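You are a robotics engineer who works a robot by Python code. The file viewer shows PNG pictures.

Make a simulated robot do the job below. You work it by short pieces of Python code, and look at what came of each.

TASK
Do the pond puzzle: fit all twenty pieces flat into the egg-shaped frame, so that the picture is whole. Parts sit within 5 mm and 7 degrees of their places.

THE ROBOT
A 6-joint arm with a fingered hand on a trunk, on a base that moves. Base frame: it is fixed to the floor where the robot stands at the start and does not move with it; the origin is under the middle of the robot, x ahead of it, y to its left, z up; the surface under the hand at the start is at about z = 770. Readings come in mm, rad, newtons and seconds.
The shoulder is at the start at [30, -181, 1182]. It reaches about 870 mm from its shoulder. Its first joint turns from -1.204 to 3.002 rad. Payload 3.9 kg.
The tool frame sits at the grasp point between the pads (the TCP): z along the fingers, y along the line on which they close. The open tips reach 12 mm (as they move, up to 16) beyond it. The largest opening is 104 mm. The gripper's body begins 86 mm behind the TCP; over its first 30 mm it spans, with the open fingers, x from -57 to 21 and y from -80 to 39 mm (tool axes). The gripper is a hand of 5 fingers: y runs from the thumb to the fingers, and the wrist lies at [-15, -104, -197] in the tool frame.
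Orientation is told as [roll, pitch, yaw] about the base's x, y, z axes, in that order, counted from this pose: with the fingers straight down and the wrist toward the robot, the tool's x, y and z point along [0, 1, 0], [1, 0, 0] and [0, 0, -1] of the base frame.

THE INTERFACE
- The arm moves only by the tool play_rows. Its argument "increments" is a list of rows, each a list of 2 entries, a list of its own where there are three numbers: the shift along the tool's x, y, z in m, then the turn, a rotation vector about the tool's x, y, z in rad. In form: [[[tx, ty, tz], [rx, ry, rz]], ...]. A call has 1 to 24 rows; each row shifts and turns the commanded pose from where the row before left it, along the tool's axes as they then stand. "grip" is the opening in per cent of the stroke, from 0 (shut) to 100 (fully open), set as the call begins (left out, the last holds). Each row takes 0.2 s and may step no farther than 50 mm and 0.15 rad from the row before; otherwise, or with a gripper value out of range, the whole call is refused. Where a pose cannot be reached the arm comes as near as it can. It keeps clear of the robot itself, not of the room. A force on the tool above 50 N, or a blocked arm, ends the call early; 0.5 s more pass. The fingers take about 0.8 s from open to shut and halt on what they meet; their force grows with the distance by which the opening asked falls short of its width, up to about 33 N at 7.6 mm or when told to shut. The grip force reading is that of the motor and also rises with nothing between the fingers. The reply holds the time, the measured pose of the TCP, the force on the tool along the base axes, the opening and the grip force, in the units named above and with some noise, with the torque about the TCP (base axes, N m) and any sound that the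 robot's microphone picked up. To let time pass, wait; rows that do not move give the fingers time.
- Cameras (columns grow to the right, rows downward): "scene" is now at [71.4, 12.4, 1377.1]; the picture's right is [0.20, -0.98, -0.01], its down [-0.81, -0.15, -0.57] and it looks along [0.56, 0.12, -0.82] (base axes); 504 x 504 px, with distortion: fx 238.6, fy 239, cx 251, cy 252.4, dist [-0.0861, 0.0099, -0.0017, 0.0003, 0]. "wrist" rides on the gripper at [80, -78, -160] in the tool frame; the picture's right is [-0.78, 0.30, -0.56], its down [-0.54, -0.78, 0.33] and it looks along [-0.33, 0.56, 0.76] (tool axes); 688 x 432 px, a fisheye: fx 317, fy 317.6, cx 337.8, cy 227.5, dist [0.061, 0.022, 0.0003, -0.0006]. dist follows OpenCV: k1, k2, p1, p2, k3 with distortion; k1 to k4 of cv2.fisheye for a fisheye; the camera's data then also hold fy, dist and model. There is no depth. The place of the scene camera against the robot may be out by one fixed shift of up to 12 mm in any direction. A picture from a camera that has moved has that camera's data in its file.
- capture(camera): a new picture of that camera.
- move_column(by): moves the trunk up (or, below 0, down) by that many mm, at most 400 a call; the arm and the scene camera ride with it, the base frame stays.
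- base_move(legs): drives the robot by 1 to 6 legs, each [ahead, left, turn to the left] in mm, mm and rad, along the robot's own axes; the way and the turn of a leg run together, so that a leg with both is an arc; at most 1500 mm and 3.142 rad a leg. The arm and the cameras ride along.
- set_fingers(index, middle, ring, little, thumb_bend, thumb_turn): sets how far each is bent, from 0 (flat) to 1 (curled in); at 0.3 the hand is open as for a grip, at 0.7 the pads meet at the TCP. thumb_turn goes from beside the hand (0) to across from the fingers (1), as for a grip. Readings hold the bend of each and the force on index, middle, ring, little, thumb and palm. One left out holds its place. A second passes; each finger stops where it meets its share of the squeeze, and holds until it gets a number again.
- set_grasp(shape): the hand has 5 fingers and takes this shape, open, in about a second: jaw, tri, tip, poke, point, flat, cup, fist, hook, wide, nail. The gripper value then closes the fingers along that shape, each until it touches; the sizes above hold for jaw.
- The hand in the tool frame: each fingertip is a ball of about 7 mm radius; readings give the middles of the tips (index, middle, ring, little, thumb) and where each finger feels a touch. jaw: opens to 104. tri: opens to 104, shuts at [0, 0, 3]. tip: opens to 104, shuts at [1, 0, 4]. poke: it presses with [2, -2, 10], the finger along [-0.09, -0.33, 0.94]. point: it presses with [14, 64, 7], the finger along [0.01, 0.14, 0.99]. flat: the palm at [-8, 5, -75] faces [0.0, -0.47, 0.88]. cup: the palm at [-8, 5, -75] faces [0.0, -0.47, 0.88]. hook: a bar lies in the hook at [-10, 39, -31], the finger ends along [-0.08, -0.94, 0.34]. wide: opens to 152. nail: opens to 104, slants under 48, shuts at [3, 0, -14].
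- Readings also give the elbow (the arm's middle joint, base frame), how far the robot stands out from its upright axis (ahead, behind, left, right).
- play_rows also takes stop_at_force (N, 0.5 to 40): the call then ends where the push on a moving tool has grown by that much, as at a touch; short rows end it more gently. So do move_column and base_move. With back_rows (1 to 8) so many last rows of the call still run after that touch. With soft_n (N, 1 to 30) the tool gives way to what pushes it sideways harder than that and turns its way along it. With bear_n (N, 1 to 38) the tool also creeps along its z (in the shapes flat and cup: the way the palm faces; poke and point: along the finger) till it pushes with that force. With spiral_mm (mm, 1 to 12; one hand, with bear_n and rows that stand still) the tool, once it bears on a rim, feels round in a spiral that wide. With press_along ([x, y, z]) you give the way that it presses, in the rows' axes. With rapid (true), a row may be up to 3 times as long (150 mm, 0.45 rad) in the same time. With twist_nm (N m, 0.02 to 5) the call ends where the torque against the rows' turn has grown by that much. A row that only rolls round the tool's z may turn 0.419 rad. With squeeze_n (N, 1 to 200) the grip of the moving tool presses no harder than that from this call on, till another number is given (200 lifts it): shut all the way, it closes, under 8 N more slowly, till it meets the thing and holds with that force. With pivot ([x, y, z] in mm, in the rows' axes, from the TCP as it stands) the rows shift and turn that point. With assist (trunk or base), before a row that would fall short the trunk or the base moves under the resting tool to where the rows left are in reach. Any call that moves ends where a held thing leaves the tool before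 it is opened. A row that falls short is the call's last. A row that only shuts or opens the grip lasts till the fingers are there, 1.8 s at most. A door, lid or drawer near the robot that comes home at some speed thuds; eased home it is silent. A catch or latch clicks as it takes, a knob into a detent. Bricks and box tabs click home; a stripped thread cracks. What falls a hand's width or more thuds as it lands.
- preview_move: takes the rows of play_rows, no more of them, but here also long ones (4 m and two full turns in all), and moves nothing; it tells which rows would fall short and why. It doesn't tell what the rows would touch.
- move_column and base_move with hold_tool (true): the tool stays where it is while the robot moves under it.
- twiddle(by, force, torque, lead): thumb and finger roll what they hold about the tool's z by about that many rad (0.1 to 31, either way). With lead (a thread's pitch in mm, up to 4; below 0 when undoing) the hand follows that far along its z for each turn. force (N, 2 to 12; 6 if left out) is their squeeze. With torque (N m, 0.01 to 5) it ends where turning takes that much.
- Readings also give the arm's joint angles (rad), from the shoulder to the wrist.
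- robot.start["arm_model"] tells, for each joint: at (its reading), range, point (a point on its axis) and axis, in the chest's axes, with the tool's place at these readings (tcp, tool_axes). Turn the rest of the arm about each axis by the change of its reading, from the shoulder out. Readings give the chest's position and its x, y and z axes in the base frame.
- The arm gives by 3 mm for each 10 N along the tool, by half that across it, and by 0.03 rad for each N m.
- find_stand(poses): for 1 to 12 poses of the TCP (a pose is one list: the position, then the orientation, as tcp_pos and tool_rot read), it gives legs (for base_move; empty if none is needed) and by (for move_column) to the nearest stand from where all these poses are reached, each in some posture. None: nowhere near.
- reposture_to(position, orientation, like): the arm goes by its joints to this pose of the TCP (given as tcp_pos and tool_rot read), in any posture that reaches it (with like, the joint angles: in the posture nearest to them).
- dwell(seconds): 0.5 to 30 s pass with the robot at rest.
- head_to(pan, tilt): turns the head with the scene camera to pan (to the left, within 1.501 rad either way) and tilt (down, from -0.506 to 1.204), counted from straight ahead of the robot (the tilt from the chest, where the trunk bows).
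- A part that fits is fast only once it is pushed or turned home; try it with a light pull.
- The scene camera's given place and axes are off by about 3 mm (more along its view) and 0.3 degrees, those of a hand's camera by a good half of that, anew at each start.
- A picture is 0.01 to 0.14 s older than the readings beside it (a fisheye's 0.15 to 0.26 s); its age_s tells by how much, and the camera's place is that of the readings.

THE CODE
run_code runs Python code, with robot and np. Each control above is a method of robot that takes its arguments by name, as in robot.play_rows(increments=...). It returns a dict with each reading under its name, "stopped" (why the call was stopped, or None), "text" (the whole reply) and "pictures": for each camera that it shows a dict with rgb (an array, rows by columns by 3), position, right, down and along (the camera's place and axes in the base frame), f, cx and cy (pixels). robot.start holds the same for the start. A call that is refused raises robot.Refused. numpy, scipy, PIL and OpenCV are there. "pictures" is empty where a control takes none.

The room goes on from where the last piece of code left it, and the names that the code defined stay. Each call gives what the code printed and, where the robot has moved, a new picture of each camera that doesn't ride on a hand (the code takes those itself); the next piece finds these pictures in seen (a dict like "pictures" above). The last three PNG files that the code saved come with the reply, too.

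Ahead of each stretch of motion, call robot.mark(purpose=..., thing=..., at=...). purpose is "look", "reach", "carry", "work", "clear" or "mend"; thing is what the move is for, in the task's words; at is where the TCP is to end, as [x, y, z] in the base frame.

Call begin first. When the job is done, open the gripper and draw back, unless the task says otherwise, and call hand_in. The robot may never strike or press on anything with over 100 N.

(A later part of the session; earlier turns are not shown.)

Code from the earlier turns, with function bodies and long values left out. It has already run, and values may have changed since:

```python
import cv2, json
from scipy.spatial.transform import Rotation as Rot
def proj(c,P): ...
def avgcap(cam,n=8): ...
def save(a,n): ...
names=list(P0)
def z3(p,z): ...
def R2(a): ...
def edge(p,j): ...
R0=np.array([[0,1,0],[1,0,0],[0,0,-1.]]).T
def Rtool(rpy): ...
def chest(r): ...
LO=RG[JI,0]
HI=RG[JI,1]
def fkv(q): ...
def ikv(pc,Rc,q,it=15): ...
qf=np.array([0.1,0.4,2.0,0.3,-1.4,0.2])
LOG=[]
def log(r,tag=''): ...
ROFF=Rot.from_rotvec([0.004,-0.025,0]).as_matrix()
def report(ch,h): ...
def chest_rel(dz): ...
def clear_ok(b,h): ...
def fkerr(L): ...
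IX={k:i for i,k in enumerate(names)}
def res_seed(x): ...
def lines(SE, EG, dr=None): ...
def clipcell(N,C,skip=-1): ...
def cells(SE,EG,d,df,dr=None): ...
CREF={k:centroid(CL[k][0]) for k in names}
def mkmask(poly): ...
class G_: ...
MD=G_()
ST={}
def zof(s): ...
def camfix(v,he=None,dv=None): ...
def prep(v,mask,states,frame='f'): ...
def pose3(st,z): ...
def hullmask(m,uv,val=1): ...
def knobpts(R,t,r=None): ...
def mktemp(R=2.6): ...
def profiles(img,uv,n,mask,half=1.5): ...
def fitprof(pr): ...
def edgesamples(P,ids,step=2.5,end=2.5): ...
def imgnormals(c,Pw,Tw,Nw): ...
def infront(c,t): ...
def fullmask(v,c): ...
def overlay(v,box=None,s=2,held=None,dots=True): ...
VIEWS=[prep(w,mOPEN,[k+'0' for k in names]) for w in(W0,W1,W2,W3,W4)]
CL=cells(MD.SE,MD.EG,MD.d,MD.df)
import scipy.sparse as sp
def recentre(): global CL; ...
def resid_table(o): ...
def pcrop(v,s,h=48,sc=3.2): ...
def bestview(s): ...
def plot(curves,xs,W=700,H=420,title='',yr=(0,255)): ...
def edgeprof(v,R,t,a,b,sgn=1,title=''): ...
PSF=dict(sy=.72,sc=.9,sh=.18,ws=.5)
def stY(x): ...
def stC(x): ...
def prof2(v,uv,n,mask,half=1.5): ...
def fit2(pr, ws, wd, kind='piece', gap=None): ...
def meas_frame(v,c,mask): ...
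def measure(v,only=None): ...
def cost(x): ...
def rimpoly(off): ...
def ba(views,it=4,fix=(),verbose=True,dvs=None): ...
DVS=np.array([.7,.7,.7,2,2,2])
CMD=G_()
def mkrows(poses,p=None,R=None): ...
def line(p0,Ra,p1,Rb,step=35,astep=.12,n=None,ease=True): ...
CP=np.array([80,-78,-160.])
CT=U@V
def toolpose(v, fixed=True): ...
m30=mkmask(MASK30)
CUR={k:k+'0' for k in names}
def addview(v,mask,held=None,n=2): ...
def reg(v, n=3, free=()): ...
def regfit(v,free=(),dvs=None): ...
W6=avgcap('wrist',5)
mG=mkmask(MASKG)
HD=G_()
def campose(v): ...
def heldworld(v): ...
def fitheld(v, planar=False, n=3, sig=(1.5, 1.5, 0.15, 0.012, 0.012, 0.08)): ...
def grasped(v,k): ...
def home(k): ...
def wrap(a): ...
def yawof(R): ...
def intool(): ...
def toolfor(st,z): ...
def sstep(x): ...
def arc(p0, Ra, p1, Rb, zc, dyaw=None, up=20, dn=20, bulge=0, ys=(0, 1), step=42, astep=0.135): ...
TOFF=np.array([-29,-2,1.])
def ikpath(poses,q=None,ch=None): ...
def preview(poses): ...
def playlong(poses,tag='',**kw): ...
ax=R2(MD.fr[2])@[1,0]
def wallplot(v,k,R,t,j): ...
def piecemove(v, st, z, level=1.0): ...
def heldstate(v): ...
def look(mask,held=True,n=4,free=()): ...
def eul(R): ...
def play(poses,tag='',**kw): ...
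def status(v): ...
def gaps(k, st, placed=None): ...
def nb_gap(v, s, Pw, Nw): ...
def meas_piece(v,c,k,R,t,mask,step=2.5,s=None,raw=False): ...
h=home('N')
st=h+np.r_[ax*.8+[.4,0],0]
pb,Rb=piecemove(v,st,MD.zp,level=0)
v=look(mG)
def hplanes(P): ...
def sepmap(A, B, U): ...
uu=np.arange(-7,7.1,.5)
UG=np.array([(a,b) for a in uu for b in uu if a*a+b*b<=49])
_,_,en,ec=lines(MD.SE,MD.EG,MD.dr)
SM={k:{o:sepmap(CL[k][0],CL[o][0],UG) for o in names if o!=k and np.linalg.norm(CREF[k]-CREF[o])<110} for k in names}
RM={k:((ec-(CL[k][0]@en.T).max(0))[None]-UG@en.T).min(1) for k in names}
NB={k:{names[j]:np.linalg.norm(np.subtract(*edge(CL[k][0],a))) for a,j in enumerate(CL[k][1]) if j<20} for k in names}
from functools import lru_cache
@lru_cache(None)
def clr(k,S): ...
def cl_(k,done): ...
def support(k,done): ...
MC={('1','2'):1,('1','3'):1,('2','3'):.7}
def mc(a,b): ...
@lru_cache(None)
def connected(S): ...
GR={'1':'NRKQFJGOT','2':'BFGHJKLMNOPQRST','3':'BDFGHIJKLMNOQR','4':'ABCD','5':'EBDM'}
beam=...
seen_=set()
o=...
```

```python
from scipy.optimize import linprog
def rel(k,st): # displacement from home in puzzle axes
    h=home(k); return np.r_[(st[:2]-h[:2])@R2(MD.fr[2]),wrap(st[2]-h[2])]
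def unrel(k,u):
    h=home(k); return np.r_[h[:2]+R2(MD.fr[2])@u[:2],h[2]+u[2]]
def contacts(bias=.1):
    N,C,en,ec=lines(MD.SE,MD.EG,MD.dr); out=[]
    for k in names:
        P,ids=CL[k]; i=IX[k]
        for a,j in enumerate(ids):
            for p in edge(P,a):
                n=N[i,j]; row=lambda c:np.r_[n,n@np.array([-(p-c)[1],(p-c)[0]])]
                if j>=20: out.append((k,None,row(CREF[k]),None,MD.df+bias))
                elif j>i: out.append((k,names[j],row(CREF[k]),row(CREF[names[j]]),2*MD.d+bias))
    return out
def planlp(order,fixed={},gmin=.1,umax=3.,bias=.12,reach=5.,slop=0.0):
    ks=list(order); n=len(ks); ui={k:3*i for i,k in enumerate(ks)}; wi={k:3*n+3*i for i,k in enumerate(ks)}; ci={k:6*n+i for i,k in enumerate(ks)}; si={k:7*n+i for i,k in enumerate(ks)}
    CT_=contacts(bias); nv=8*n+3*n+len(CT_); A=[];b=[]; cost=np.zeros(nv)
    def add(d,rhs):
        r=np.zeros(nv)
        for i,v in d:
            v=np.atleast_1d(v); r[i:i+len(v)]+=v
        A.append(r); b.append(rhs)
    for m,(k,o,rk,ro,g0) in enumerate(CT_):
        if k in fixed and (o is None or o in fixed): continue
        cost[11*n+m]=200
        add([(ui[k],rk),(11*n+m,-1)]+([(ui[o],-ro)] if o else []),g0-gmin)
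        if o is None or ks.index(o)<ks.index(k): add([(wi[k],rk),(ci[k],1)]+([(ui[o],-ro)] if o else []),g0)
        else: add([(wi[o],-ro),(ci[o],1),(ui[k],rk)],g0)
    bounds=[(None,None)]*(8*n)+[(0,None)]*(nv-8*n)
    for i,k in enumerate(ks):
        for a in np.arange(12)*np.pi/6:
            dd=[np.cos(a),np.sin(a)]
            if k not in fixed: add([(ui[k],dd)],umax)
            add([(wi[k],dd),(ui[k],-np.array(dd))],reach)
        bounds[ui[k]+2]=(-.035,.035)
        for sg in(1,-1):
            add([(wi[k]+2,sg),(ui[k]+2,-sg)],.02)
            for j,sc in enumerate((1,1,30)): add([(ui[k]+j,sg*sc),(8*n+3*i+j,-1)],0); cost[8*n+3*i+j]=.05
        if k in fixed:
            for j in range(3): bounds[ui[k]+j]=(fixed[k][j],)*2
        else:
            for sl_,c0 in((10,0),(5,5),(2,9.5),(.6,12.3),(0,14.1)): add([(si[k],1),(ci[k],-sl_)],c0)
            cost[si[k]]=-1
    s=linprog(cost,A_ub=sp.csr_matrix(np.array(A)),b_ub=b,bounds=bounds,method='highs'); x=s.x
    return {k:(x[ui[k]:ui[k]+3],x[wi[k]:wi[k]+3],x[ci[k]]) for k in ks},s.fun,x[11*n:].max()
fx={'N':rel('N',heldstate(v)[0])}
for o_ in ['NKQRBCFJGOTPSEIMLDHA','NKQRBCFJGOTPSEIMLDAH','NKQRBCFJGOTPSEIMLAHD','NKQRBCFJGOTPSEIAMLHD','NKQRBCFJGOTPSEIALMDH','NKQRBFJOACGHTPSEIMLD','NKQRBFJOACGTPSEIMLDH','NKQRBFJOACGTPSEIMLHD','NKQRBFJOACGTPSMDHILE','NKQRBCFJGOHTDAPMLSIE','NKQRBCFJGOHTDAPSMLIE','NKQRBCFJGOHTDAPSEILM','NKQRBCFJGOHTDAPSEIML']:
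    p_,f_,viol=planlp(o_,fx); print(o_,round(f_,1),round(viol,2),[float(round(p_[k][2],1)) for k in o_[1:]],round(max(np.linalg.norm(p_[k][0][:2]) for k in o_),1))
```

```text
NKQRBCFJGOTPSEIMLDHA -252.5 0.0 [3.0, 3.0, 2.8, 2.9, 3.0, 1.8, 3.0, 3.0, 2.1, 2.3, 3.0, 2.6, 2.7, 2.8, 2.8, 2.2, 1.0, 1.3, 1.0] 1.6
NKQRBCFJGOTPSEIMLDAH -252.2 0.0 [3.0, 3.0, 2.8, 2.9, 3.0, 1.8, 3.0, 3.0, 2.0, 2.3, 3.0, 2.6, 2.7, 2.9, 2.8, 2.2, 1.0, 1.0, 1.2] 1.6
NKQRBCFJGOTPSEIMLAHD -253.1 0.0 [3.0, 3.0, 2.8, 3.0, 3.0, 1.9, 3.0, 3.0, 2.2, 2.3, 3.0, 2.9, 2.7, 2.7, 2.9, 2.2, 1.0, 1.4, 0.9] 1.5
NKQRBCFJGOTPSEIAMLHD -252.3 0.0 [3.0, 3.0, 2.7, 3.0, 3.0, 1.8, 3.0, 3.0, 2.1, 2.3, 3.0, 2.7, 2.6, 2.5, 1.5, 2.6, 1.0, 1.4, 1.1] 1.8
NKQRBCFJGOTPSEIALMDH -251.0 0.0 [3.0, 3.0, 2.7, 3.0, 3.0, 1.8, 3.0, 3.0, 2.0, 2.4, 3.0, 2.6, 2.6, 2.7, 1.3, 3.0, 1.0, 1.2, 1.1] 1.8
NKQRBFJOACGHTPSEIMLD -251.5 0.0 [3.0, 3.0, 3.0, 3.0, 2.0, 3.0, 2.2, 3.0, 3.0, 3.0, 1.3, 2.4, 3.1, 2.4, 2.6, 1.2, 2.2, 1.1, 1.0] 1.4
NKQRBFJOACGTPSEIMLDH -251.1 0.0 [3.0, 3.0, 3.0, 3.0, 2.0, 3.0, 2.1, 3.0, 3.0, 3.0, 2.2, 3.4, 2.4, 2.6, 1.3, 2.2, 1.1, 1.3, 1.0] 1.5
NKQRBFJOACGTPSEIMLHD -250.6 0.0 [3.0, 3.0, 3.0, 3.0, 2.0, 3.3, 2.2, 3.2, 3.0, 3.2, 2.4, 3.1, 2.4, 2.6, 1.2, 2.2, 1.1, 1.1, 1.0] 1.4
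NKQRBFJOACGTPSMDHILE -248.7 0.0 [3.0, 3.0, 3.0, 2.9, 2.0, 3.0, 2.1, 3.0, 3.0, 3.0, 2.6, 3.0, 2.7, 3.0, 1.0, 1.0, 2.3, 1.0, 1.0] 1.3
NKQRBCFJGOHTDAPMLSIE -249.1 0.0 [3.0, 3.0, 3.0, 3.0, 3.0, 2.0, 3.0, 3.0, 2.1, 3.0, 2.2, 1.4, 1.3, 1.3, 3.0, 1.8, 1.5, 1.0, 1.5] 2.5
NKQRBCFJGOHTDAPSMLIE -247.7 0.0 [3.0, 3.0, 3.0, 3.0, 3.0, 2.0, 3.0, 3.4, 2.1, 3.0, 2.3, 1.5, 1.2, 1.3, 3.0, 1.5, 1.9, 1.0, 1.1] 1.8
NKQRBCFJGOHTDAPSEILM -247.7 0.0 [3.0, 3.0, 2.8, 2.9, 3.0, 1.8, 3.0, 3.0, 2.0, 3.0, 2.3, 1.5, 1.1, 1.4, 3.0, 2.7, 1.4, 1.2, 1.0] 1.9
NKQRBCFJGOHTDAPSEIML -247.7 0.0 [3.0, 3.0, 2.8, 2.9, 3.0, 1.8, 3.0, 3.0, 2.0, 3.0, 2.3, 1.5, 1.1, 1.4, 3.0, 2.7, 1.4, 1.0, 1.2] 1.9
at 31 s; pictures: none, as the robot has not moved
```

```python
ORDER='NKQRBCFJGOTPSEIMLDAH'
LAB='123456789abcdefghijklmnopqrstuvwxyz'
def newstate(k,st):
    s=k+LAB[sum(1 for x in ST if x[0]==k)-1]; ST[s]=np.array(st,float); CUR[k]=s; return s
def placed(): return [s for s in CUR.values() if s and s[1]!='0']
def disp(k,a,b): 
    P=CL[k][0]-CREF[k]; return np.linalg.norm(P@R2(a[2]).T+a[:2]-P@R2(b[2]).T-b[:2],axis=1).max()
def look(mask,held=True,n=4,track=True):
    v=avgcap('wrist',n); addview(v,mask); v['cmd']=(CMD.p.copy(),CMD.R.copy())
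    # start from the commanded pose, which is as good a guess as the reading
    if len(VIEWS)>1 and np.linalg.norm(VIEWS[-2]['position']-v['position'])<25: v['dv']=VIEWS[-2]['dv']*.5
    for i in range(4):
        if held: v['held']=(HD.k,*heldworld(v))
        measure(v); regfit(v)
    if held: v['held']=(HD.k,*heldworld(v))
    if track: trackplaced(v)
    return v
def trackplaced(v,thr=.4):
    ps=[s for s in v['states'] if s[1]!='0' and s in v['m']]
    if not ps: return
    old={s:ST[s].copy() for s in ps}
    for i in range(3): regfit(v,ps); measure(v,only=ps)
    ps2=[s for s in ps if s in v['m']]; regfit(v,ps2); msg=''
    for s in ps:
        new=ST[s].copy(); ST[s]=old[s]
        if s not in ps2: continue
        i=6+3*ps2.index(s); C=v['cov'][i:i+3,i:i+3]; d=new-old[s]
        Ci=np.linalg.inv(C); K=np.linalg.solve(Ci+np.diag(1/np.array([1,1,.02])**2),Ci); d=K@d
        if disp(s[0],old[s]+d,old[s])>thr and d@np.linalg.solve(C+np.diag(np.array([.07,.07,.002])**2),d)>14:
            s2=newstate(s[0],old[s]+d); v['states'][v['states'].index(s)]=s2; v['m'][s2]=v['m'].pop(s); msg+=' %s(%.1f,%.1f,%.1f)'%(s[0],d[0],d[1],np.degrees(d[2]))
    regfit(v)
    if msg: print('  shifted:',msg)
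def pickpose(k,yaw,h=13.5):
    s=CUR[k]; R=Rtool([0,0,yaw]); return np.r_[ST[s][:2],zof(s)]-R@[0,1.8,h],R
def vis_score(k,yaw):
    # how well the edges seen past the fingers fix the pose
    p,R=pickpose(k,yaw); Rc=CT@R.T; c=dict(W6); c['position']=p+R@CP; c['right'],c['down'],c['along']=Rc
    Rp,t=pose3(ST[CUR[k]],zof(CUR[k])); q,tg,li=edgesamples(CL[k][0]-CREF[k],CL[k][1],1.8); uv=np.round(proj(c,z3(q,0)@Rp.T+t)).astype(int)
    ok=mG2[np.clip(uv[:,1],0,431),np.clip(uv[:,0],0,687)]==0; n=np.stack([tg[:,1],-tg[:,0]],1)[ok]; q=q[ok]
    J=np.c_[n,n[:,1]*q[:,0]-n[:,0]*q[:,1]]; C=np.linalg.inv(J.T@J/.2**2+np.eye(3)*1e-3); return np.sqrt(C[0,0]+C[1,1]+C[2,2]*900)
mG2=cv2.dilate(mG,np.ones((5,5),np.uint8))
def options(k,tgt=None,ch=None,top=6,yws=np.arange(-140,221,10),zc=842):
    tgt=home(k) if tgt is None else tgt; d0=wrap(tgt[2]-ST[CUR[k]][2]); ch=chest(LOG[-1]) if ch is None else ch; h=np.arctan2(ch[1][1,0],ch[1][0,0])
    c2=(ch[0]+ch[1]@TOFF,ch[1]@ROFF); out=[]
    for d in [d0]+([d0-np.sign(d0)*2*np.pi] if abs(d0)>2.2 else []):
        y=np.radians(yws); a=np.r_[ST[CUR[k]][:2],zof(CUR[k])+13.5]; b=np.r_[tgt[:2],MD.zp+13.5]
        for ys in((0,1),(0,.6),(.4,1)):
          for bl in(0,-70):
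            q=np.tile(qf,(len(y),1)); q[:,5]=-(y-h)+.3; mg=np.full(len(y),9.); dd=b[:2]-a[:2]; nn=np.array([-dd[1],dd[0]])/np.linalg.norm(dd); ends=[]
            for j,u in enumerate(np.r_[0,np.linspace(0,1,11),1]):
                p=np.r_[a[:2]+u*dd+bl*np.sin(np.pi*u)*nn,a[2] if j==0 else (b[2] if j==12 else zc)]; w=np.clip((u-ys[0])/(ys[1]-ys[0]),0,1)
                Rc=c2[1].T@Rot.from_euler('z',(y+d*w)[:,None]).as_matrix()@R0
                q,e=ikv(np.tile((p-c2[0])@c2[1],(len(y),1)),Rc,q,25 if j==0 else 8)
                m=np.minimum(q-LO,HI-q); m[:,2]=np.minimum(m[:,2],(q[:,2]-.25)*.7); m=np.minimum(m.min(1),-q[:,4]-.15); m[e>2e-3]=-9; mg=np.minimum(mg,m)
            for i in np.where(mg>-.08)[0]: out.append((min(mg[i],.3)-.02*(ys!=(0,1))-.02*(bl!=0),float(round(mg[i],2)),int(yws[i]),round(np.degrees(d)),ys,bl))
    best={}
    for o in out:
        if (o[2],o[3]) not in best or o[0]>best[o[2],o[3]][0]: best[o[2],o[3]]=o
    cy=np.degrees(yawof(CMD.R)); res=[]
    for o in best.values():
        vs=vis_score(k,np.radians(o[2])); res.append((round(o[0]-vs*.6-abs(o[2]-cy)/900-abs(o[3])/1500,3),)+o[1:]+(float(round(vs,2)),))
    return sorted(res,reverse=True)[:top]
def goto_knob(k,yaw_deg,release=False,zc=836,ys=(0,1),bulge=0,thing='puzzle piece',dry=False):
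    yaw=np.radians(yaw_deg); p,R=pickpose(k,yaw,42.); y0=yawof(CMD.R); h=LOG[-1]['robot x, y, heading'][2]
    dy=(wrap(yaw-h))-(wrap(y0-h)); path=arc(CMD.p,CMD.R,p,R,max(zc,p[2]),dyaw=dy,up=22,dn=0,ys=ys,bulge=bulge,step=44,astep=.14)
    Q,mg=ikpath(path); pv=preview(path)
    if dry or pv: print('rows',len(path),'margin',mg.min().round(2),pv); return None
    if release:
        robot.mark(purpose='clear',thing='the placed puzzle piece',at=[float(x) for x in CMD.p])
        play([(CMD.p,CMD.R)],'open',grip=30)
    robot.mark(purpose='reach',thing=thing,at=[float(x) for x in pickpose(k,yaw)[0]])
    playlong(path,'reach',grip=30)
    v=look(m30,held=False); status(v); return v
newstate('N',heldstate(v)[0])
print(options('K'))
```

```text
[(np.float64(0.22), 0.42, 130, -39, (0, 1), 0, 0.09), (np.float64(0.209), 0.4, 120, -39, (0, 1), 0, 0.09), (np.float64(0.205), 0.3, 140, -39, (0, 1), 0, 0.09), (np.float64(0.198), 0.36, 110, -39, (0, 1), 0, 0.09), (np.float64(0.187), 0.31, 100, -39, (0, 1), 0, 0.09), (np.float64(0.14), 0.26, 90, -39, (0, 1), 0, 0.09)]
at 31 s; pictures: none, as the robot has not moved
```

```python
v=goto_knob('K',130,release=True,thing='puzzle piece with the lily flower')
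def knob_in_tool(v,k):
    tp_,Rt=toolpose(v); s=CUR[k]; return Rt.T@(np.r_[ST[s][:2],zof(s)]-tp_)
def rebuild(n=1,last=None,verbose=True):
    for i in range(n):
        for w in (VIEWS if last is None else VIEWS[-last:]): measure(w)
        o=ba(VIEWS,2,verbose=verbose and i==n-1); recentre()
    return o
rebuild(2,1); print(knob_in_tool(v,'K'))
save(overlay(v),'w0.png')
```

```text
shifted:  N(-0.3,-1.4,0.5)
  cmd [ 508.  -162.9  827.8] cam-cmd [ 0.4 -1.7  0.2] reg-cmd [1.  0.9 0.6] [ -0.  -3. -13.] F [0.9, -0.4, 0.5] grip 0.0 32.0
n 7211 med px 0.092 med mm 0.11 out 0.022
  EG [164.73  118.342   0.198]+-[0.21 0.14 0.  ]; d [0.205]+-[0.04]; df [0.12]+-[0.15]; zr [786.851]+-[1.87]; wr [21.24]+-[0.21]; zt [786.348]+-[1.87]; zb [780.015]+-[1.88]; zp [789.532]+-[2.59]; he [-0.801  1.289 -1.168  2.186 -3.617 -0.256]+-[1.08 0.68 1.39 0.98 0.78 1.16]; fr [361.052 327.345  -1.459]+-[0.53 0.47 0.  ]
[ 1.192  1.108 42.287]
at 37 s; pictures: scene, w0.png
```

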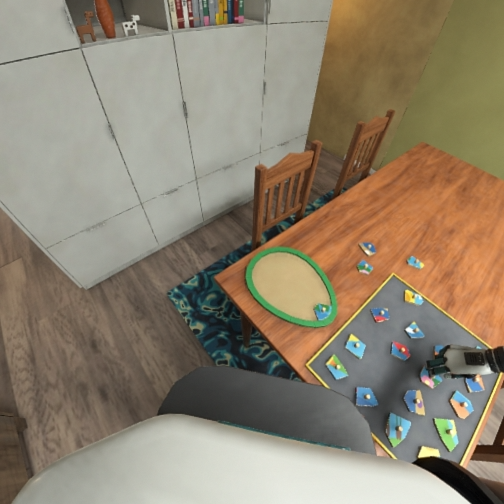

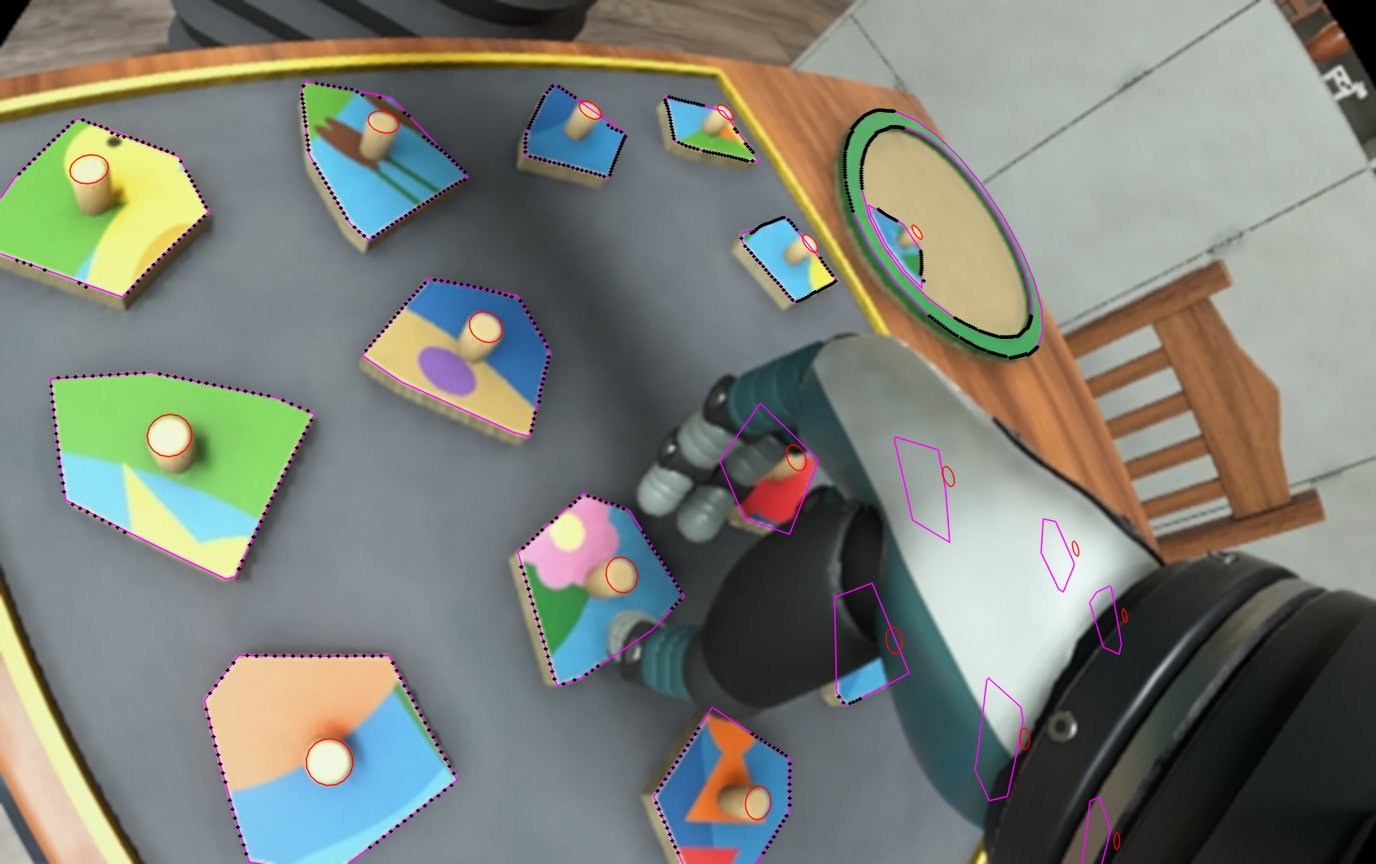

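```python
v['states'][v['states'].index('N2')]='N1'; v['m'].pop('N2',None); del ST['N2']; CUR['N']='N1'
_measure=measure
def measure(v,only=None):
    _measure(v,only); c=v['position']
    for s in list(v['m']):
        if s[0]!='#' and s[1]!='0' and np.linalg.norm(ST[s][:2]-c[:2])>1.35*(c[2]-MD.zp): del v['m'][s]
measure(v)
def grasp(v,k,grip=5,sq=14,h=13.5,still=2):
    d=knob_in_tool(v,k)-[0,1.8,h]; p0,R_=v['cmd']
    play(line(CMD.p,CMD.R,p0+R_@d,CMD.R,n=3),'down')
    r=play([(CMD.p,CMD.R)]*still,'close',grip=grip,squeeze_n=sq); print('  grip',r['grip_force'],r['opening'],r['finger forces'],r['contact_force'],r['time'])
    w=avgcap('wrist',4); w['cmd']=(CMD.p.copy(),CMD.R.copy()); grasped(w,k); return w
w=grasp(v,'K'); status(w)
save(overlay(w,(200,170,480,400),5),'w0.png')
```

```text
grip 10.5 15.0 [2.2, 3.6, 0.1, 0.0, 5.9, 0.0] [-0.2, -0.6, -0.4] 38.7
moved by the grasp [-2.06  0.31] -2.2 deg; sd [0.084 0.094 0.004] n 39 rms 0.1 in tool [-1.7  4.2 11.7]
  cmd [ 507.6 -164.2  799. ] cam-cmd [-1.1 -0.9 -0.1] reg-cmd [-0.8 -1.1 -0.9] [-3. -7. -6.] F [-0.2, -0.6, -0.4] grip 10.5 15.0
at 39 s; pictures: scene, w0.png
```

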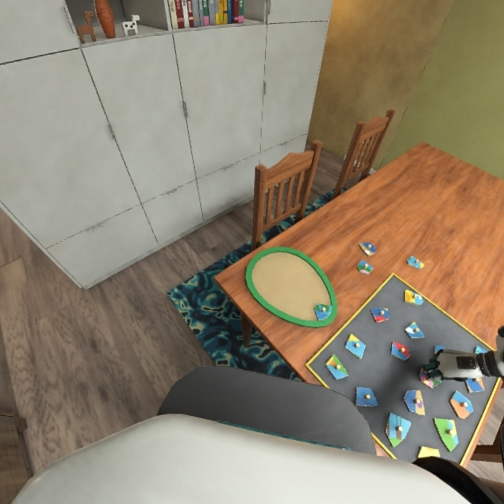

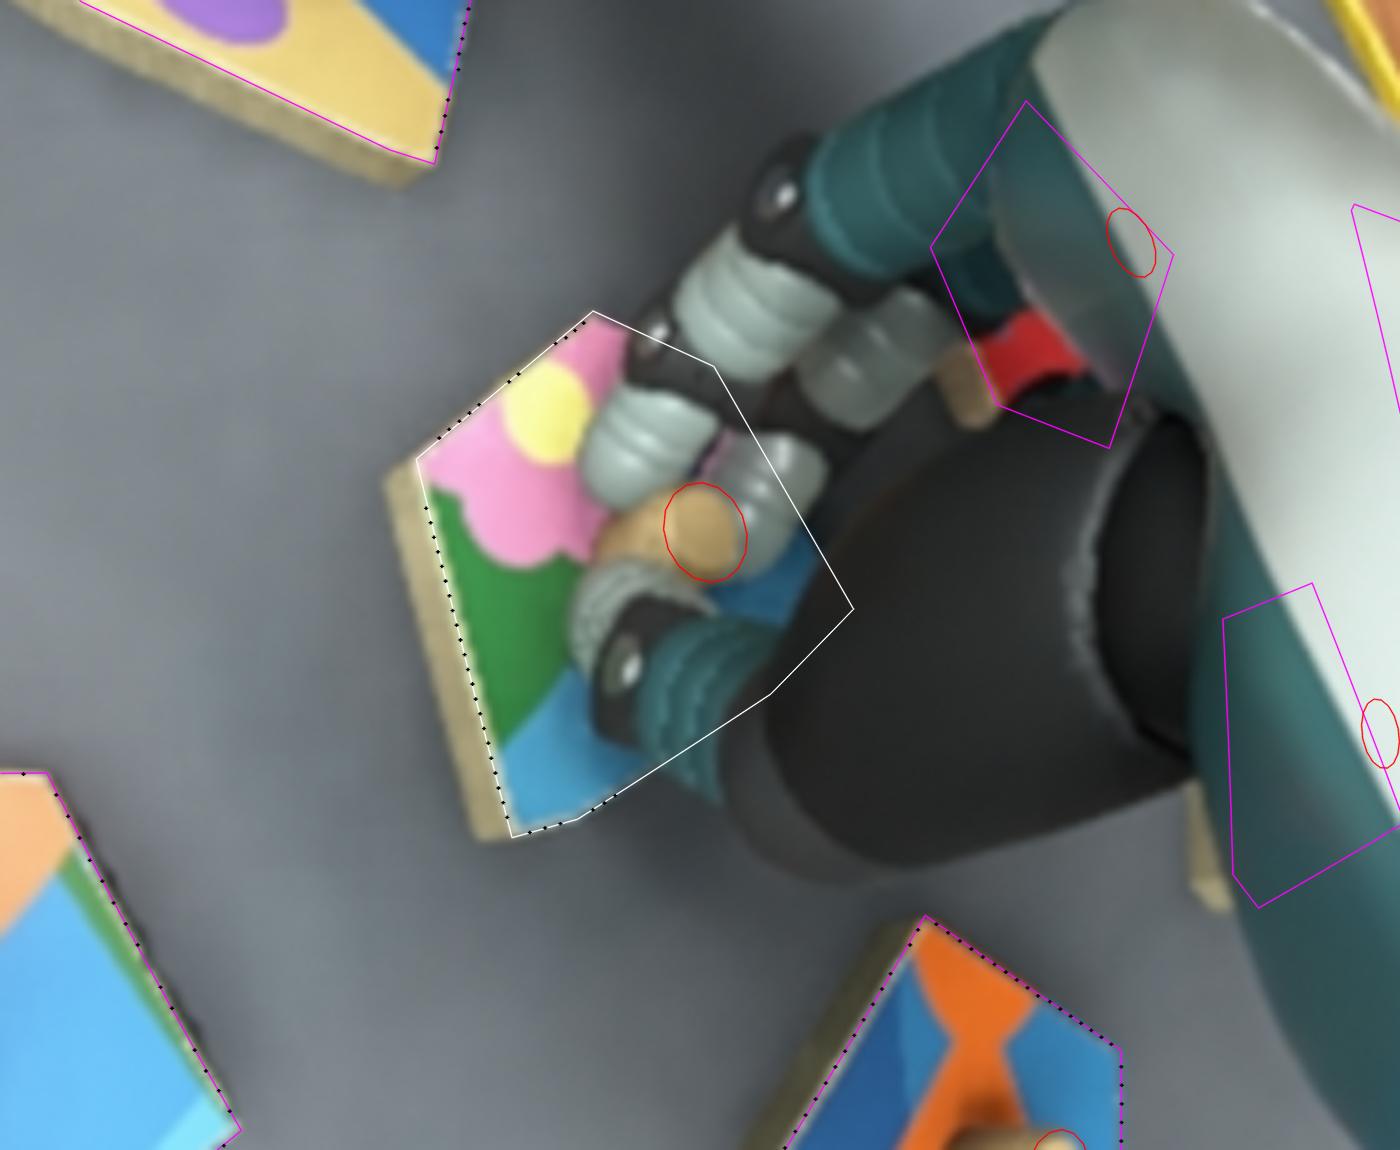

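```python
def wpoly(k,st): return (CL[k][0]-CREF[k])@R2(st[2]).T+st[:2]
def clearances(k,st,U=None):
    U=np.zeros((1,2)) if U is None else U
    W=wpoly(k,st); _,_,en,ec=lines(MD.SE,MD.EG,MD.dr); n=en@R2(MD.fr[2]).T
    out={'rim':((ec-((W-MD.fr[:2])@n.T).max(0))[None]-U@n.T).min(1)}
    for s in placed():
        if s[0]!=k and np.linalg.norm(ST[s][:2]-st[:2])<115: out[s[0]]=sepmap(W,wpoly(s[0],ST[s]),U)
    return out
def mincl(k,st): return min(float(x[0]) for x in clearances(k,st).values())
def targets(k,reach=4.5):
    done=[x for x in ORDER if CUR[x] and CUR[x][1]!='0' and x!=k]; order=done+[k]+[x for x in ORDER if x not in done and x!=k]
    p_,f_,viol=planlp(order,{x:rel(x,ST[CUR[x]]) for x in done},gmin=.05)
    fin=unrel(k,p_[k][0]); uu=np.arange(-reach,reach+.01,.15); U=np.array([(a,b) for a in uu for b in uu if a*a+b*b<=reach**2]); best=None
    for dt in np.arange(-.02,.021,.005):
        st=fin+[0,0,dt]; c=np.min(list(clearances(k,st,U).values()),0); sc=np.minimum(c,3.2)-.05*np.linalg.norm(U,axis=1)-abs(dt)*8; j=sc.argmax()
        if best is None or sc[j]>best[0]: best=(sc[j],st+np.r_[U[j],0],c[j])
    print('  plan',k,'final',p_[k][0].round(3),'drop off',(best[1]-fin).round(3),'clear',round(best[2],2),'viol',round(viol,2),'last',[float(round(p_[x][2],1)) for x in order[-4:]])
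    print('   final gaps',gaps(k,fin))
    HD.fin,HD.drop=fin,best[1]
HSIG=(2,2,.5,.02,.02,.2)
def report_held(v,goal=None):
    fitheld(v,sig=HSIG); st,z,n=heldstate(v); status(v)
    print('  inhand',HD.x[:3].round(2),np.degrees(HD.x[3:]).round(1),'n',HD.n,'rms %.2f'%HD.rms,'| z-seat %.1f'%(z-MD.zp),'tilt',np.degrees(n).round(1),'' if goal is None else 'err %s %.1f deg'%((st-goal)[:2].round(2),np.degrees(wrap(st[2]-goal[2]))),'clear %.2f'%mincl(HD.k,st))
    return st,z
def carry(k,dyaw=None,ys=(0,1),bulge=0,thing='puzzle piece',zc=842,dry=False):
    p1,Rb=toolfor(HD.drop,MD.zp+14); d=wrap(yawof(Rb)-yawof(CMD.R))
    if dyaw is not None: d=np.radians(dyaw)+wrap(d-np.radians(dyaw))
    path=arc(CMD.p,CMD.R,p1,Rb,zc,dyaw=d,up=22,dn=18,ys=ys,bulge=bulge,step=44,astep=.14); Q,mg=ikpath(path); pv=preview(path)
    if dry or pv: print('rows',len(path),'margin',mg.round(2),pv); return None
    robot.mark(purpose='carry',thing=thing,at=[float(x) for x in toolfor(HD.fin,MD.zp)[0]])
    playlong(path,'carry'); v=look(mG); report_held(v,HD.drop); return v
def zoom(v,n='w0.png'): save(overlay(v,(150,130,490,420),4),n)
targets('K'); v=carry('K',thing='puzzle piece with the lily flower'); zoom(v)
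```

```text
plan K final [-0.078  0.268 -0.   ] drop off [-0.9    4.35   0.005] clear 2.54 viol 0.0 last [2.1, 0.6, 1.0, 1.1]
   final gaps {'N': [0.3, 0.2], 'e1': [0.0, 0.0], 'e2': [-0.0, -0.0], 'e3': [-0.1, -0.1]}
  shifted:  N(-0.2,-0.7,-0.1)
  cmd [416.5 225.5 815.3] cam-cmd [ 1.2 -0.4  0.8] reg-cmd [1.1 0.3 4.6] [ 6. -2. -4.] F [0.1, 0.5, -0.7] grip 14.3 9.8
  inhand [ 0.42  0.15 -0.22] [ 1.1 -0.7 -0.6] n 45 rms 0.13 | z-seat 18.4 tilt [-1.3  0.3] err [ 1.51 -0.17] -0.8 deg clear 0.87
at 43 s; pictures: scene, w0.png
```

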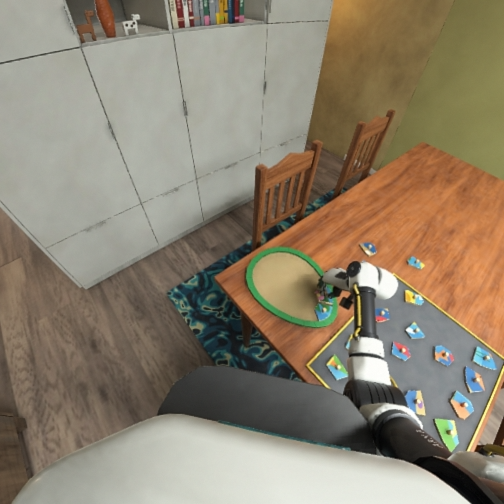

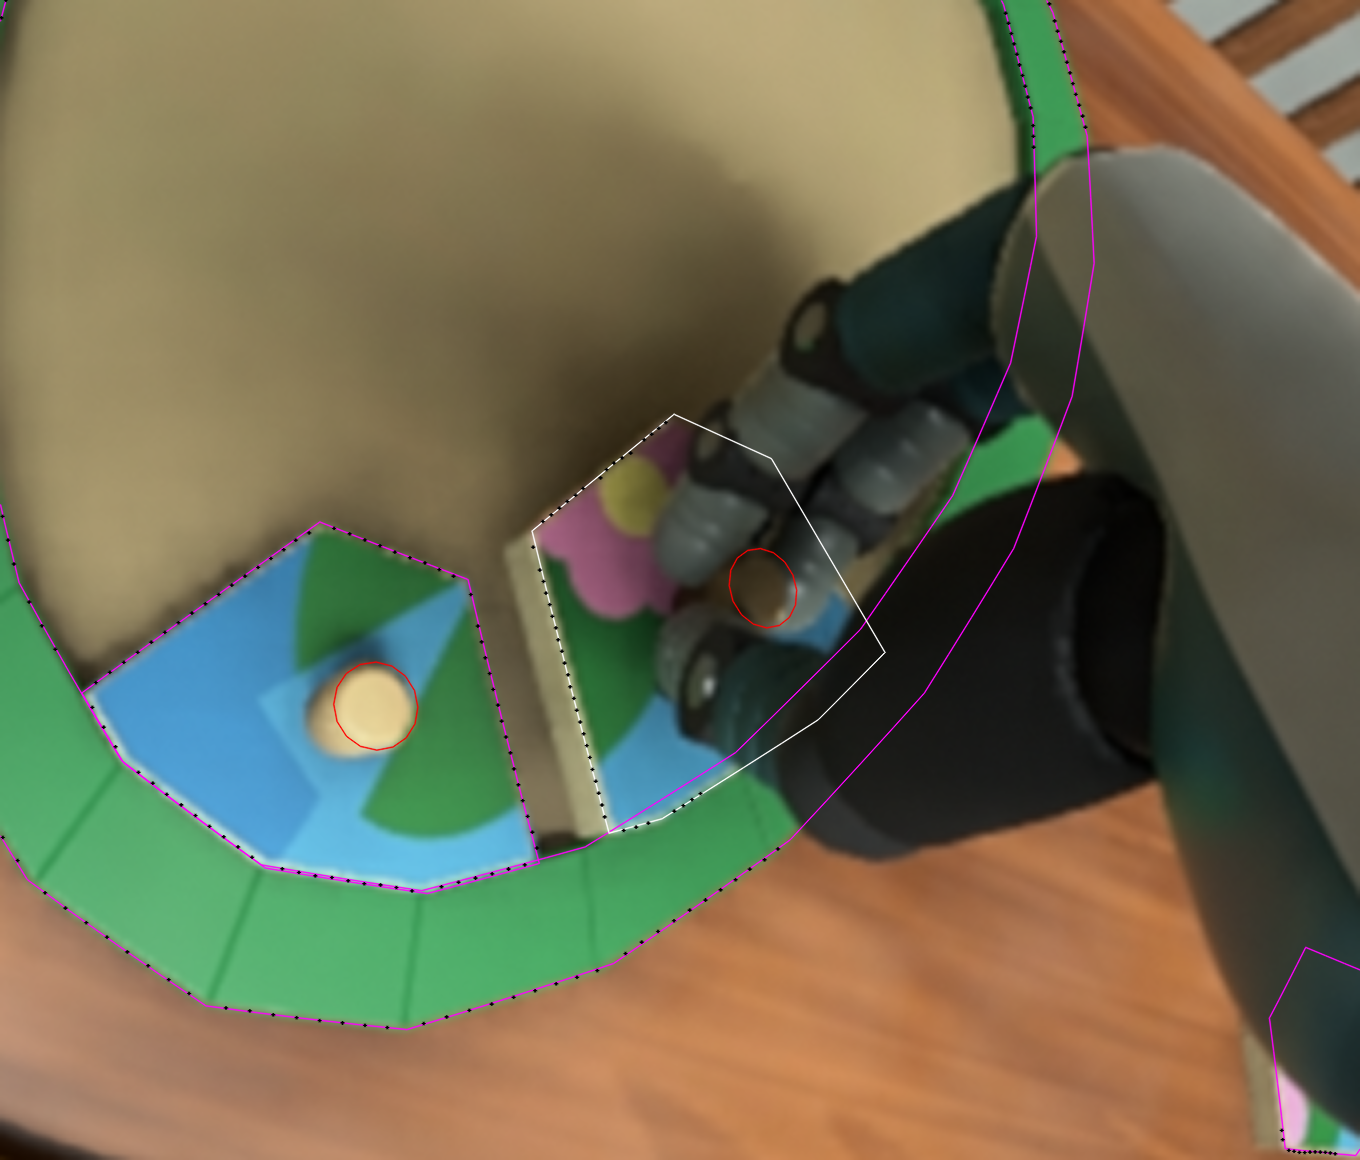

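```python
for w in VIEWS: 
    a,A=toolpose(w,False); b,B=toolpose(w); print(w['log'],w['dv'].round(1),(b-a).round(1),(Rot.from_matrix(B@A.T).as_rotvec()*1e3).round(1),{s:len(r['uv']) for s,r in w['m'].items() if s[0]=='#' or s[1]!='0'})
print(np.sqrt(np.diag(v['cov'])).round(2))
o=rebuild(2,2); status(v); print(v['dv'])
for a,w in enumerate(VIEWS):
    m=o['vi']==a; print(a,m.sum(),np.median(np.abs(o['r']*o['sc'])[m]).round(3),end=' | ')
print(gaps('N',ST[CUR['N']]))
save(overlay(v),'w1.png')
```

```text
Traceback (most recent call last):
  File "code51", line 3, in <module>
    a,A=toolpose(w,False); b,B=toolpose(w); print(w['log'],w['dv'].round(1),(b-a).round(1),(Rot.from_matrix(B@A.T).as_rotvec()*1e3).round(1),{s:len(r['uv']) for s,r in w['m'].items() if s[0]=='#' or s[1]!='0'})
                                                  ~^^^^^^^
KeyError: 'log'
at 43 s; pictures: none, as the robot has not moved
```

```python
for w in VIEWS: 
    a,A=toolpose(w,False); b,B=toolpose(w); print(w.get('log'),w['dv'].round(1),(b-a).round(1),(Rot.from_matrix(B@A.T).as_rotvec()*1e3).round(1),{s:len(r['uv']) for s,r in w['m'].items() if s[0]=='#' or s[1]!='0'})
print(np.sqrt(np.diag(v['cov'])).round(2))
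o=rebuild(2,2); status(v); print(v['dv'])
for a,w in enumerate(VIEWS):
    m=o['vi']==a; print(a,m.sum(),np.median(np.abs(o['r']*o['sc'])[m]).round(3),end=' | ')
print(gaps('N',ST[CUR['N']]))
save(overlay(v),'w1.png')
```

```text
None [ 0.5 -0.1  0.4 -1.1 -0.9 -2.1] [ 0.7 -0.5  0.1] [ 0.8 -2.1 -1.2] {}
None [ 0.2  0.1  0.3 -1.7 -0.  -1. ] [ 0.4  0.1 -0.2] [ 1.7 -1.   0.2] {'#0': 145, '#1': 166}
None [ 0.7  0.3 -0.6 -0.8 -0.6 -0.2] [ 0.2 -0.5  0.8] [ 0.6 -0.7  0.1] {'#0': 224, '#1': 266}
None [-1.  -0.  -0.3 -0.1 -2.6  3.8] [-0.4  0.1  0.1] [-2.7 -3.   2.1] {'#0': 224, '#1': 266}
None [ 0.4 -1.1  0.7 -6.2 -0.6  1.9] [0.8 2.3 0.4] [ 4.  -2.1  4.7] {'#0': 127, '#1': 148}
6 [-1.   0.2 -1.5  2.   2.2 -0.6] [-2.1 -0.8  0.2] [-1.4  2.6 -0.8] {'#0': 76, '#1': 96}
8 [ 0.1 -0.1  0.6  1.3 -0.  -1.7] [ 0.4  0.  -0.4] [-0.1  0.7 -2. ] {'#0': 52, '#1': 72}
9 [ 0.7 -0.5 -0.4  1.   0.5 -0.7] [0.  0.2 0.7] [-0.9 -0.  -0.9] {'#0': 97, '#1': 153}
10 [-0.1  1.4 -0.4  2.5  1.5  0.4] [ 1.6 -1.  -0.5] [-2.3 -1.8 -0.6] {'#0': 94, '#1': 139}
11 [-0.3  0.5  0.2  2.1  0.1 -0.7] [ 0.7 -0.3 -0.6] [-1.  -1.  -1.7] {'#0': 103, '#1': 137}
12 [-1.7  0.3  0.2  1.5  1.2  1.8] [-0.3 -1.4 -1.4] [-1.5 -2.   0.9] {'#0': 99, '#1': 137}
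14 [ 1.4 -0.8  0.7  0.1 -1.7 -1. ] [-0.1  1.9  0.7] [ 1.4  0.1 -1.4] {'#0': 105, '#1': 128}
16 [-0.4  0.1  0.6  2.6 -0.2 -1.7] [ 0.3 -0.2 -0.8] [-1.1 -0.9 -2.8] {'#0': 92, '#1': 102}
17 [ 1.9 -1.6 -2.6 -1.3 -1.8  1.2] [-0.2  0.7  3.8] [ 1.6 -1.6  1.1] {'#0': 130, '#1': 199, 'N2': 69}
[0.12 0.12 0.06 0.39 0.4  0.44]
n 8300 med px 0.093 med mm 0.11 out 0.023
  EG [164.654 118.302   0.198]+-[0.18 0.13 0.  ]; d [0.171]+-[0.04]; df [0.135]+-[0.15]; zr [786.713]+-[1.86]; wr [21.215]+-[0.21]; zt [786.251]+-[1.86]; zb [779.893]+-[1.87]; zp [788.212]+-[1.9]; he [-0.852  1.208 -1.273  2.586 -3.877 -0.388]+-[1.07 0.67 1.39 0.87 0.7  1.01]; fr [361.093 327.148  -1.459]+-[0.47 0.43 0.  ]
  cmd [416.5 225.5 815.3] cam-cmd [ 1.2 -0.4  0.8] reg-cmd [1.1 0.2 4.1] [ 6. -1. -4.] F [0.1, 0.5, -0.7] grip 14.3 9.8
[ 1.689 -1.248 -2.318 -1.964 -1.676  0.861]
0 978 0.125 | 1 861 0.095 | 2 617 0.082 | 3 792 0.078 | 4 782 0.083 | 5 585 0.094 | 6 455 0.092 | 7 323 0.075 | 8 315 0.083 | 9 321 0.078 | 10 318 0.091 | 11 839 0.107 | 12 708 0.117 | 13 406 0.084 | {'e22': [0.1, 0.1], 'e23': [-0.1, -0.0], 'e0': [-0.2, -0.2], 'e1': [-0.3, -0.2]}
at 43 s; pictures: w1.png
```

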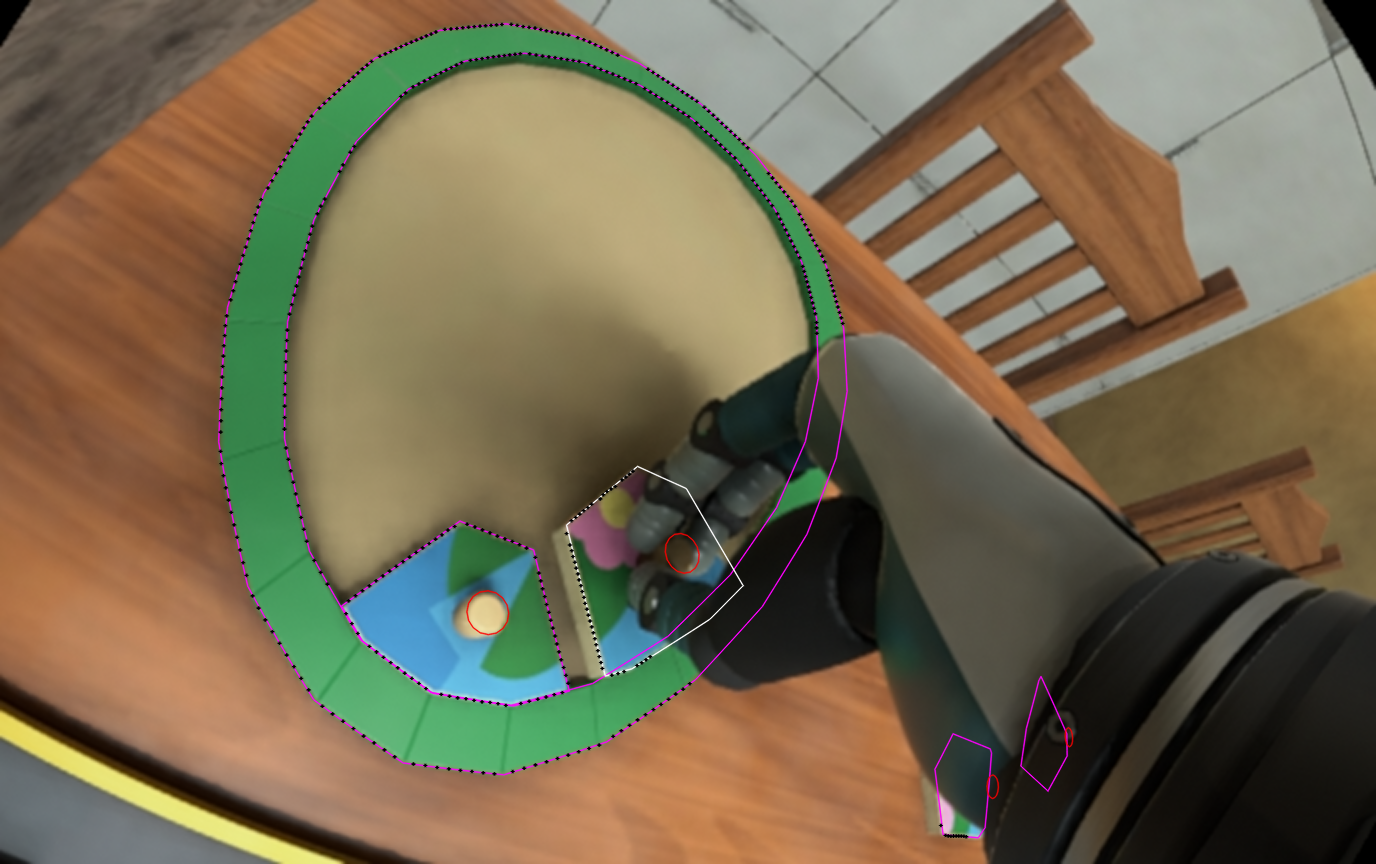

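```python
print(v['age_s'],LOG[-1]['time'],LOG[-1]['tcp_pos'])
a=look(mG,n=3); status(a); print(a['age_s'])
r=log(robot.dwell(seconds=0.5),'dwell'); print(r['time'],r['tcp_pos'],r['opening'],r['grip_force'])
v=look(mG); report_held(v,HD.drop); print(v['age_s'])
VIEWS[:]=[w for w in VIEWS if w is not a]
```

```text
0.206 42.5 [417.2, 226.9, 815.0]
  cmd [416.5 225.5 815.3] cam-cmd [ 1.2 -0.4  0.8] reg-cmd [1.1 0.2 4.1] [ 6. -1. -4.] F [0.1, 0.5, -0.7] grip 14.3 9.8
0.206
43.0 [417.2, 226.8, 815.2] 9.8 13.8
  cmd [416.5 225.5 815.3] cam-cmd [ 1.2 -0.6  1. ] reg-cmd [ 0.7 -0.5 -0.3] [ 6. -2. -4.] F [-0.9, -0.5, -0.1] grip 13.8 9.8
  inhand [ 0.41  0.11 -0.17] [ 1.2 -0.9 -0.7] n 43 rms 0.12 | z-seat 15.0 tilt [-1.4  0.5] err [ 1.08 -1.02] -0.9 deg clear 0.92
0.184
at 43 s; pictures: scene
```

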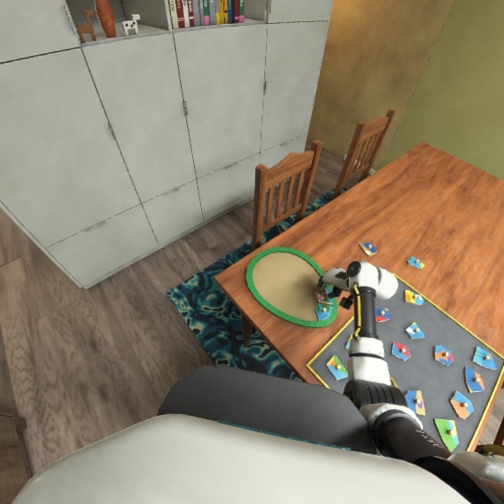

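```python
import inspect
for w in VIEWS[1:-1]: w['dvk']=3.
_src=open(inspect.getsourcefile(ba)).read() if False else None
_ba=ba
class _DV:
    pass
def ba(views,it=4,fix=(),verbose=True):
    views=[w for w in views if w['m']]; tile0=np.tile
    old=MD.fr.copy(); olds={s:ST[s].copy() for s in ST}
    per=np.concatenate([DVS*w.get('dvk',1.) for w in views]); key=np.array(DVS)
    def tile_(a,n): return per if a is key else tile0(a,n)
    np.tile=tile_
    try: o=_ba(views,it,fix,verbose,dvs=key)
    finally: np.tile=tile0
    seen_={s for w in views for s in w['m']}
    for s in ST:   # placed states that no picture fixes ride with the frame
        if s[1]!='0' and s not in seen_: ST[s]=np.r_[MD.fr[:2]+R2(MD.fr[2]-old[2])@(olds[s][:2]-old[:2]),olds[s][2]+MD.fr[2]-old[2]]
    return o
DVS=np.array([.8,.8,.8,2,2,2])
def still(path,n=3): return list(path)+[path[-1]]*n
def playlong(poses,tag='',**kw):
    poses=still(poses); n=int(np.ceil(len(poses)/24)); b=np.linspace(0,len(poses),n+1).astype(int)
    for i in range(n):
        r=play(poses[b[i]:b[i+1]],tag,**kw)
        if r['stopped']: break
    return r
rebuild(1,1); targets('K'); fitheld(v,sig=HSIG)
def lower(v,goal=None,dz=.5,level=.7):
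    goal=HD.drop if goal is None else goal; z=heldstate(v)[1]
    pa,Ra=piecemove(v,goal,min(z,MD.zp+12.5),level); pb,Rb=piecemove(v,goal,MD.zp+dz,level)
    n=max(1,int(np.ceil(max(np.linalg.norm(pa-CMD.p)/3,np.linalg.norm(Rot.from_matrix(Ra@CMD.R.T).as_rotvec())/.04))))
    r=play(still(line(CMD.p,CMD.R,pa,Ra,n=n)+line(pa,Ra,pb,Rb,n=3,ease=False)),'lower',stop_at_force=2.5)
    v=look(mG); report_held(v,goal); return v
v=lower(v); zoom(v)
```

```text
n 8698 med px 0.092 med mm 0.108 out 0.022
  EG [163.652 117.612   0.198]+-[0.34 0.24 0.  ]; d [0.154]+-[0.04]; df [0.16]+-[0.15]; zr [787.748]+-[1.95]; wr [21.081]+-[0.21]; zt [787.286]+-[1.95]; zb [781.004]+-[1.96]; zp [789.551]+-[1.96]; he [-1.293  1.287 -0.575  2.085 -4.147 -0.668]+-[1.14 0.8  1.45 1.54 1.25 1.82]; fr [361.401 325.437  -1.459]+-[0.89 0.87 0.  ]
  plan K final [ 0.312  0.006 -0.002] drop off [-0.75   4.35   0.005] clear 2.43 viol 0.0 last [2.0, 0.6, 1.0, 1.0]
   final gaps {'N': [0.1, -0.1], 'e1': [-0.1, -0.1], 'e2': [-0.0, -0.1], 'e3': [-0.0, -0.1]}
  cmd [415.4 225.7 801.7] cam-cmd [ 1.1 -0.3  2.5] reg-cmd [ 2.1 -0.9  1.1] [ 4. -1. -4.] F [0.6, 0.5, -0.7] grip 14.8 9.8
  inhand [ 0.77 -0.2   0.19] [ 0.3 -1.1 -0.1] n 46 rms 0.13 | z-seat 1.0 tilt [0.2 0.2] err [0.83 0.25] 0.5 deg clear 1.90
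at 45 s; pictures: scene, w0.png
```

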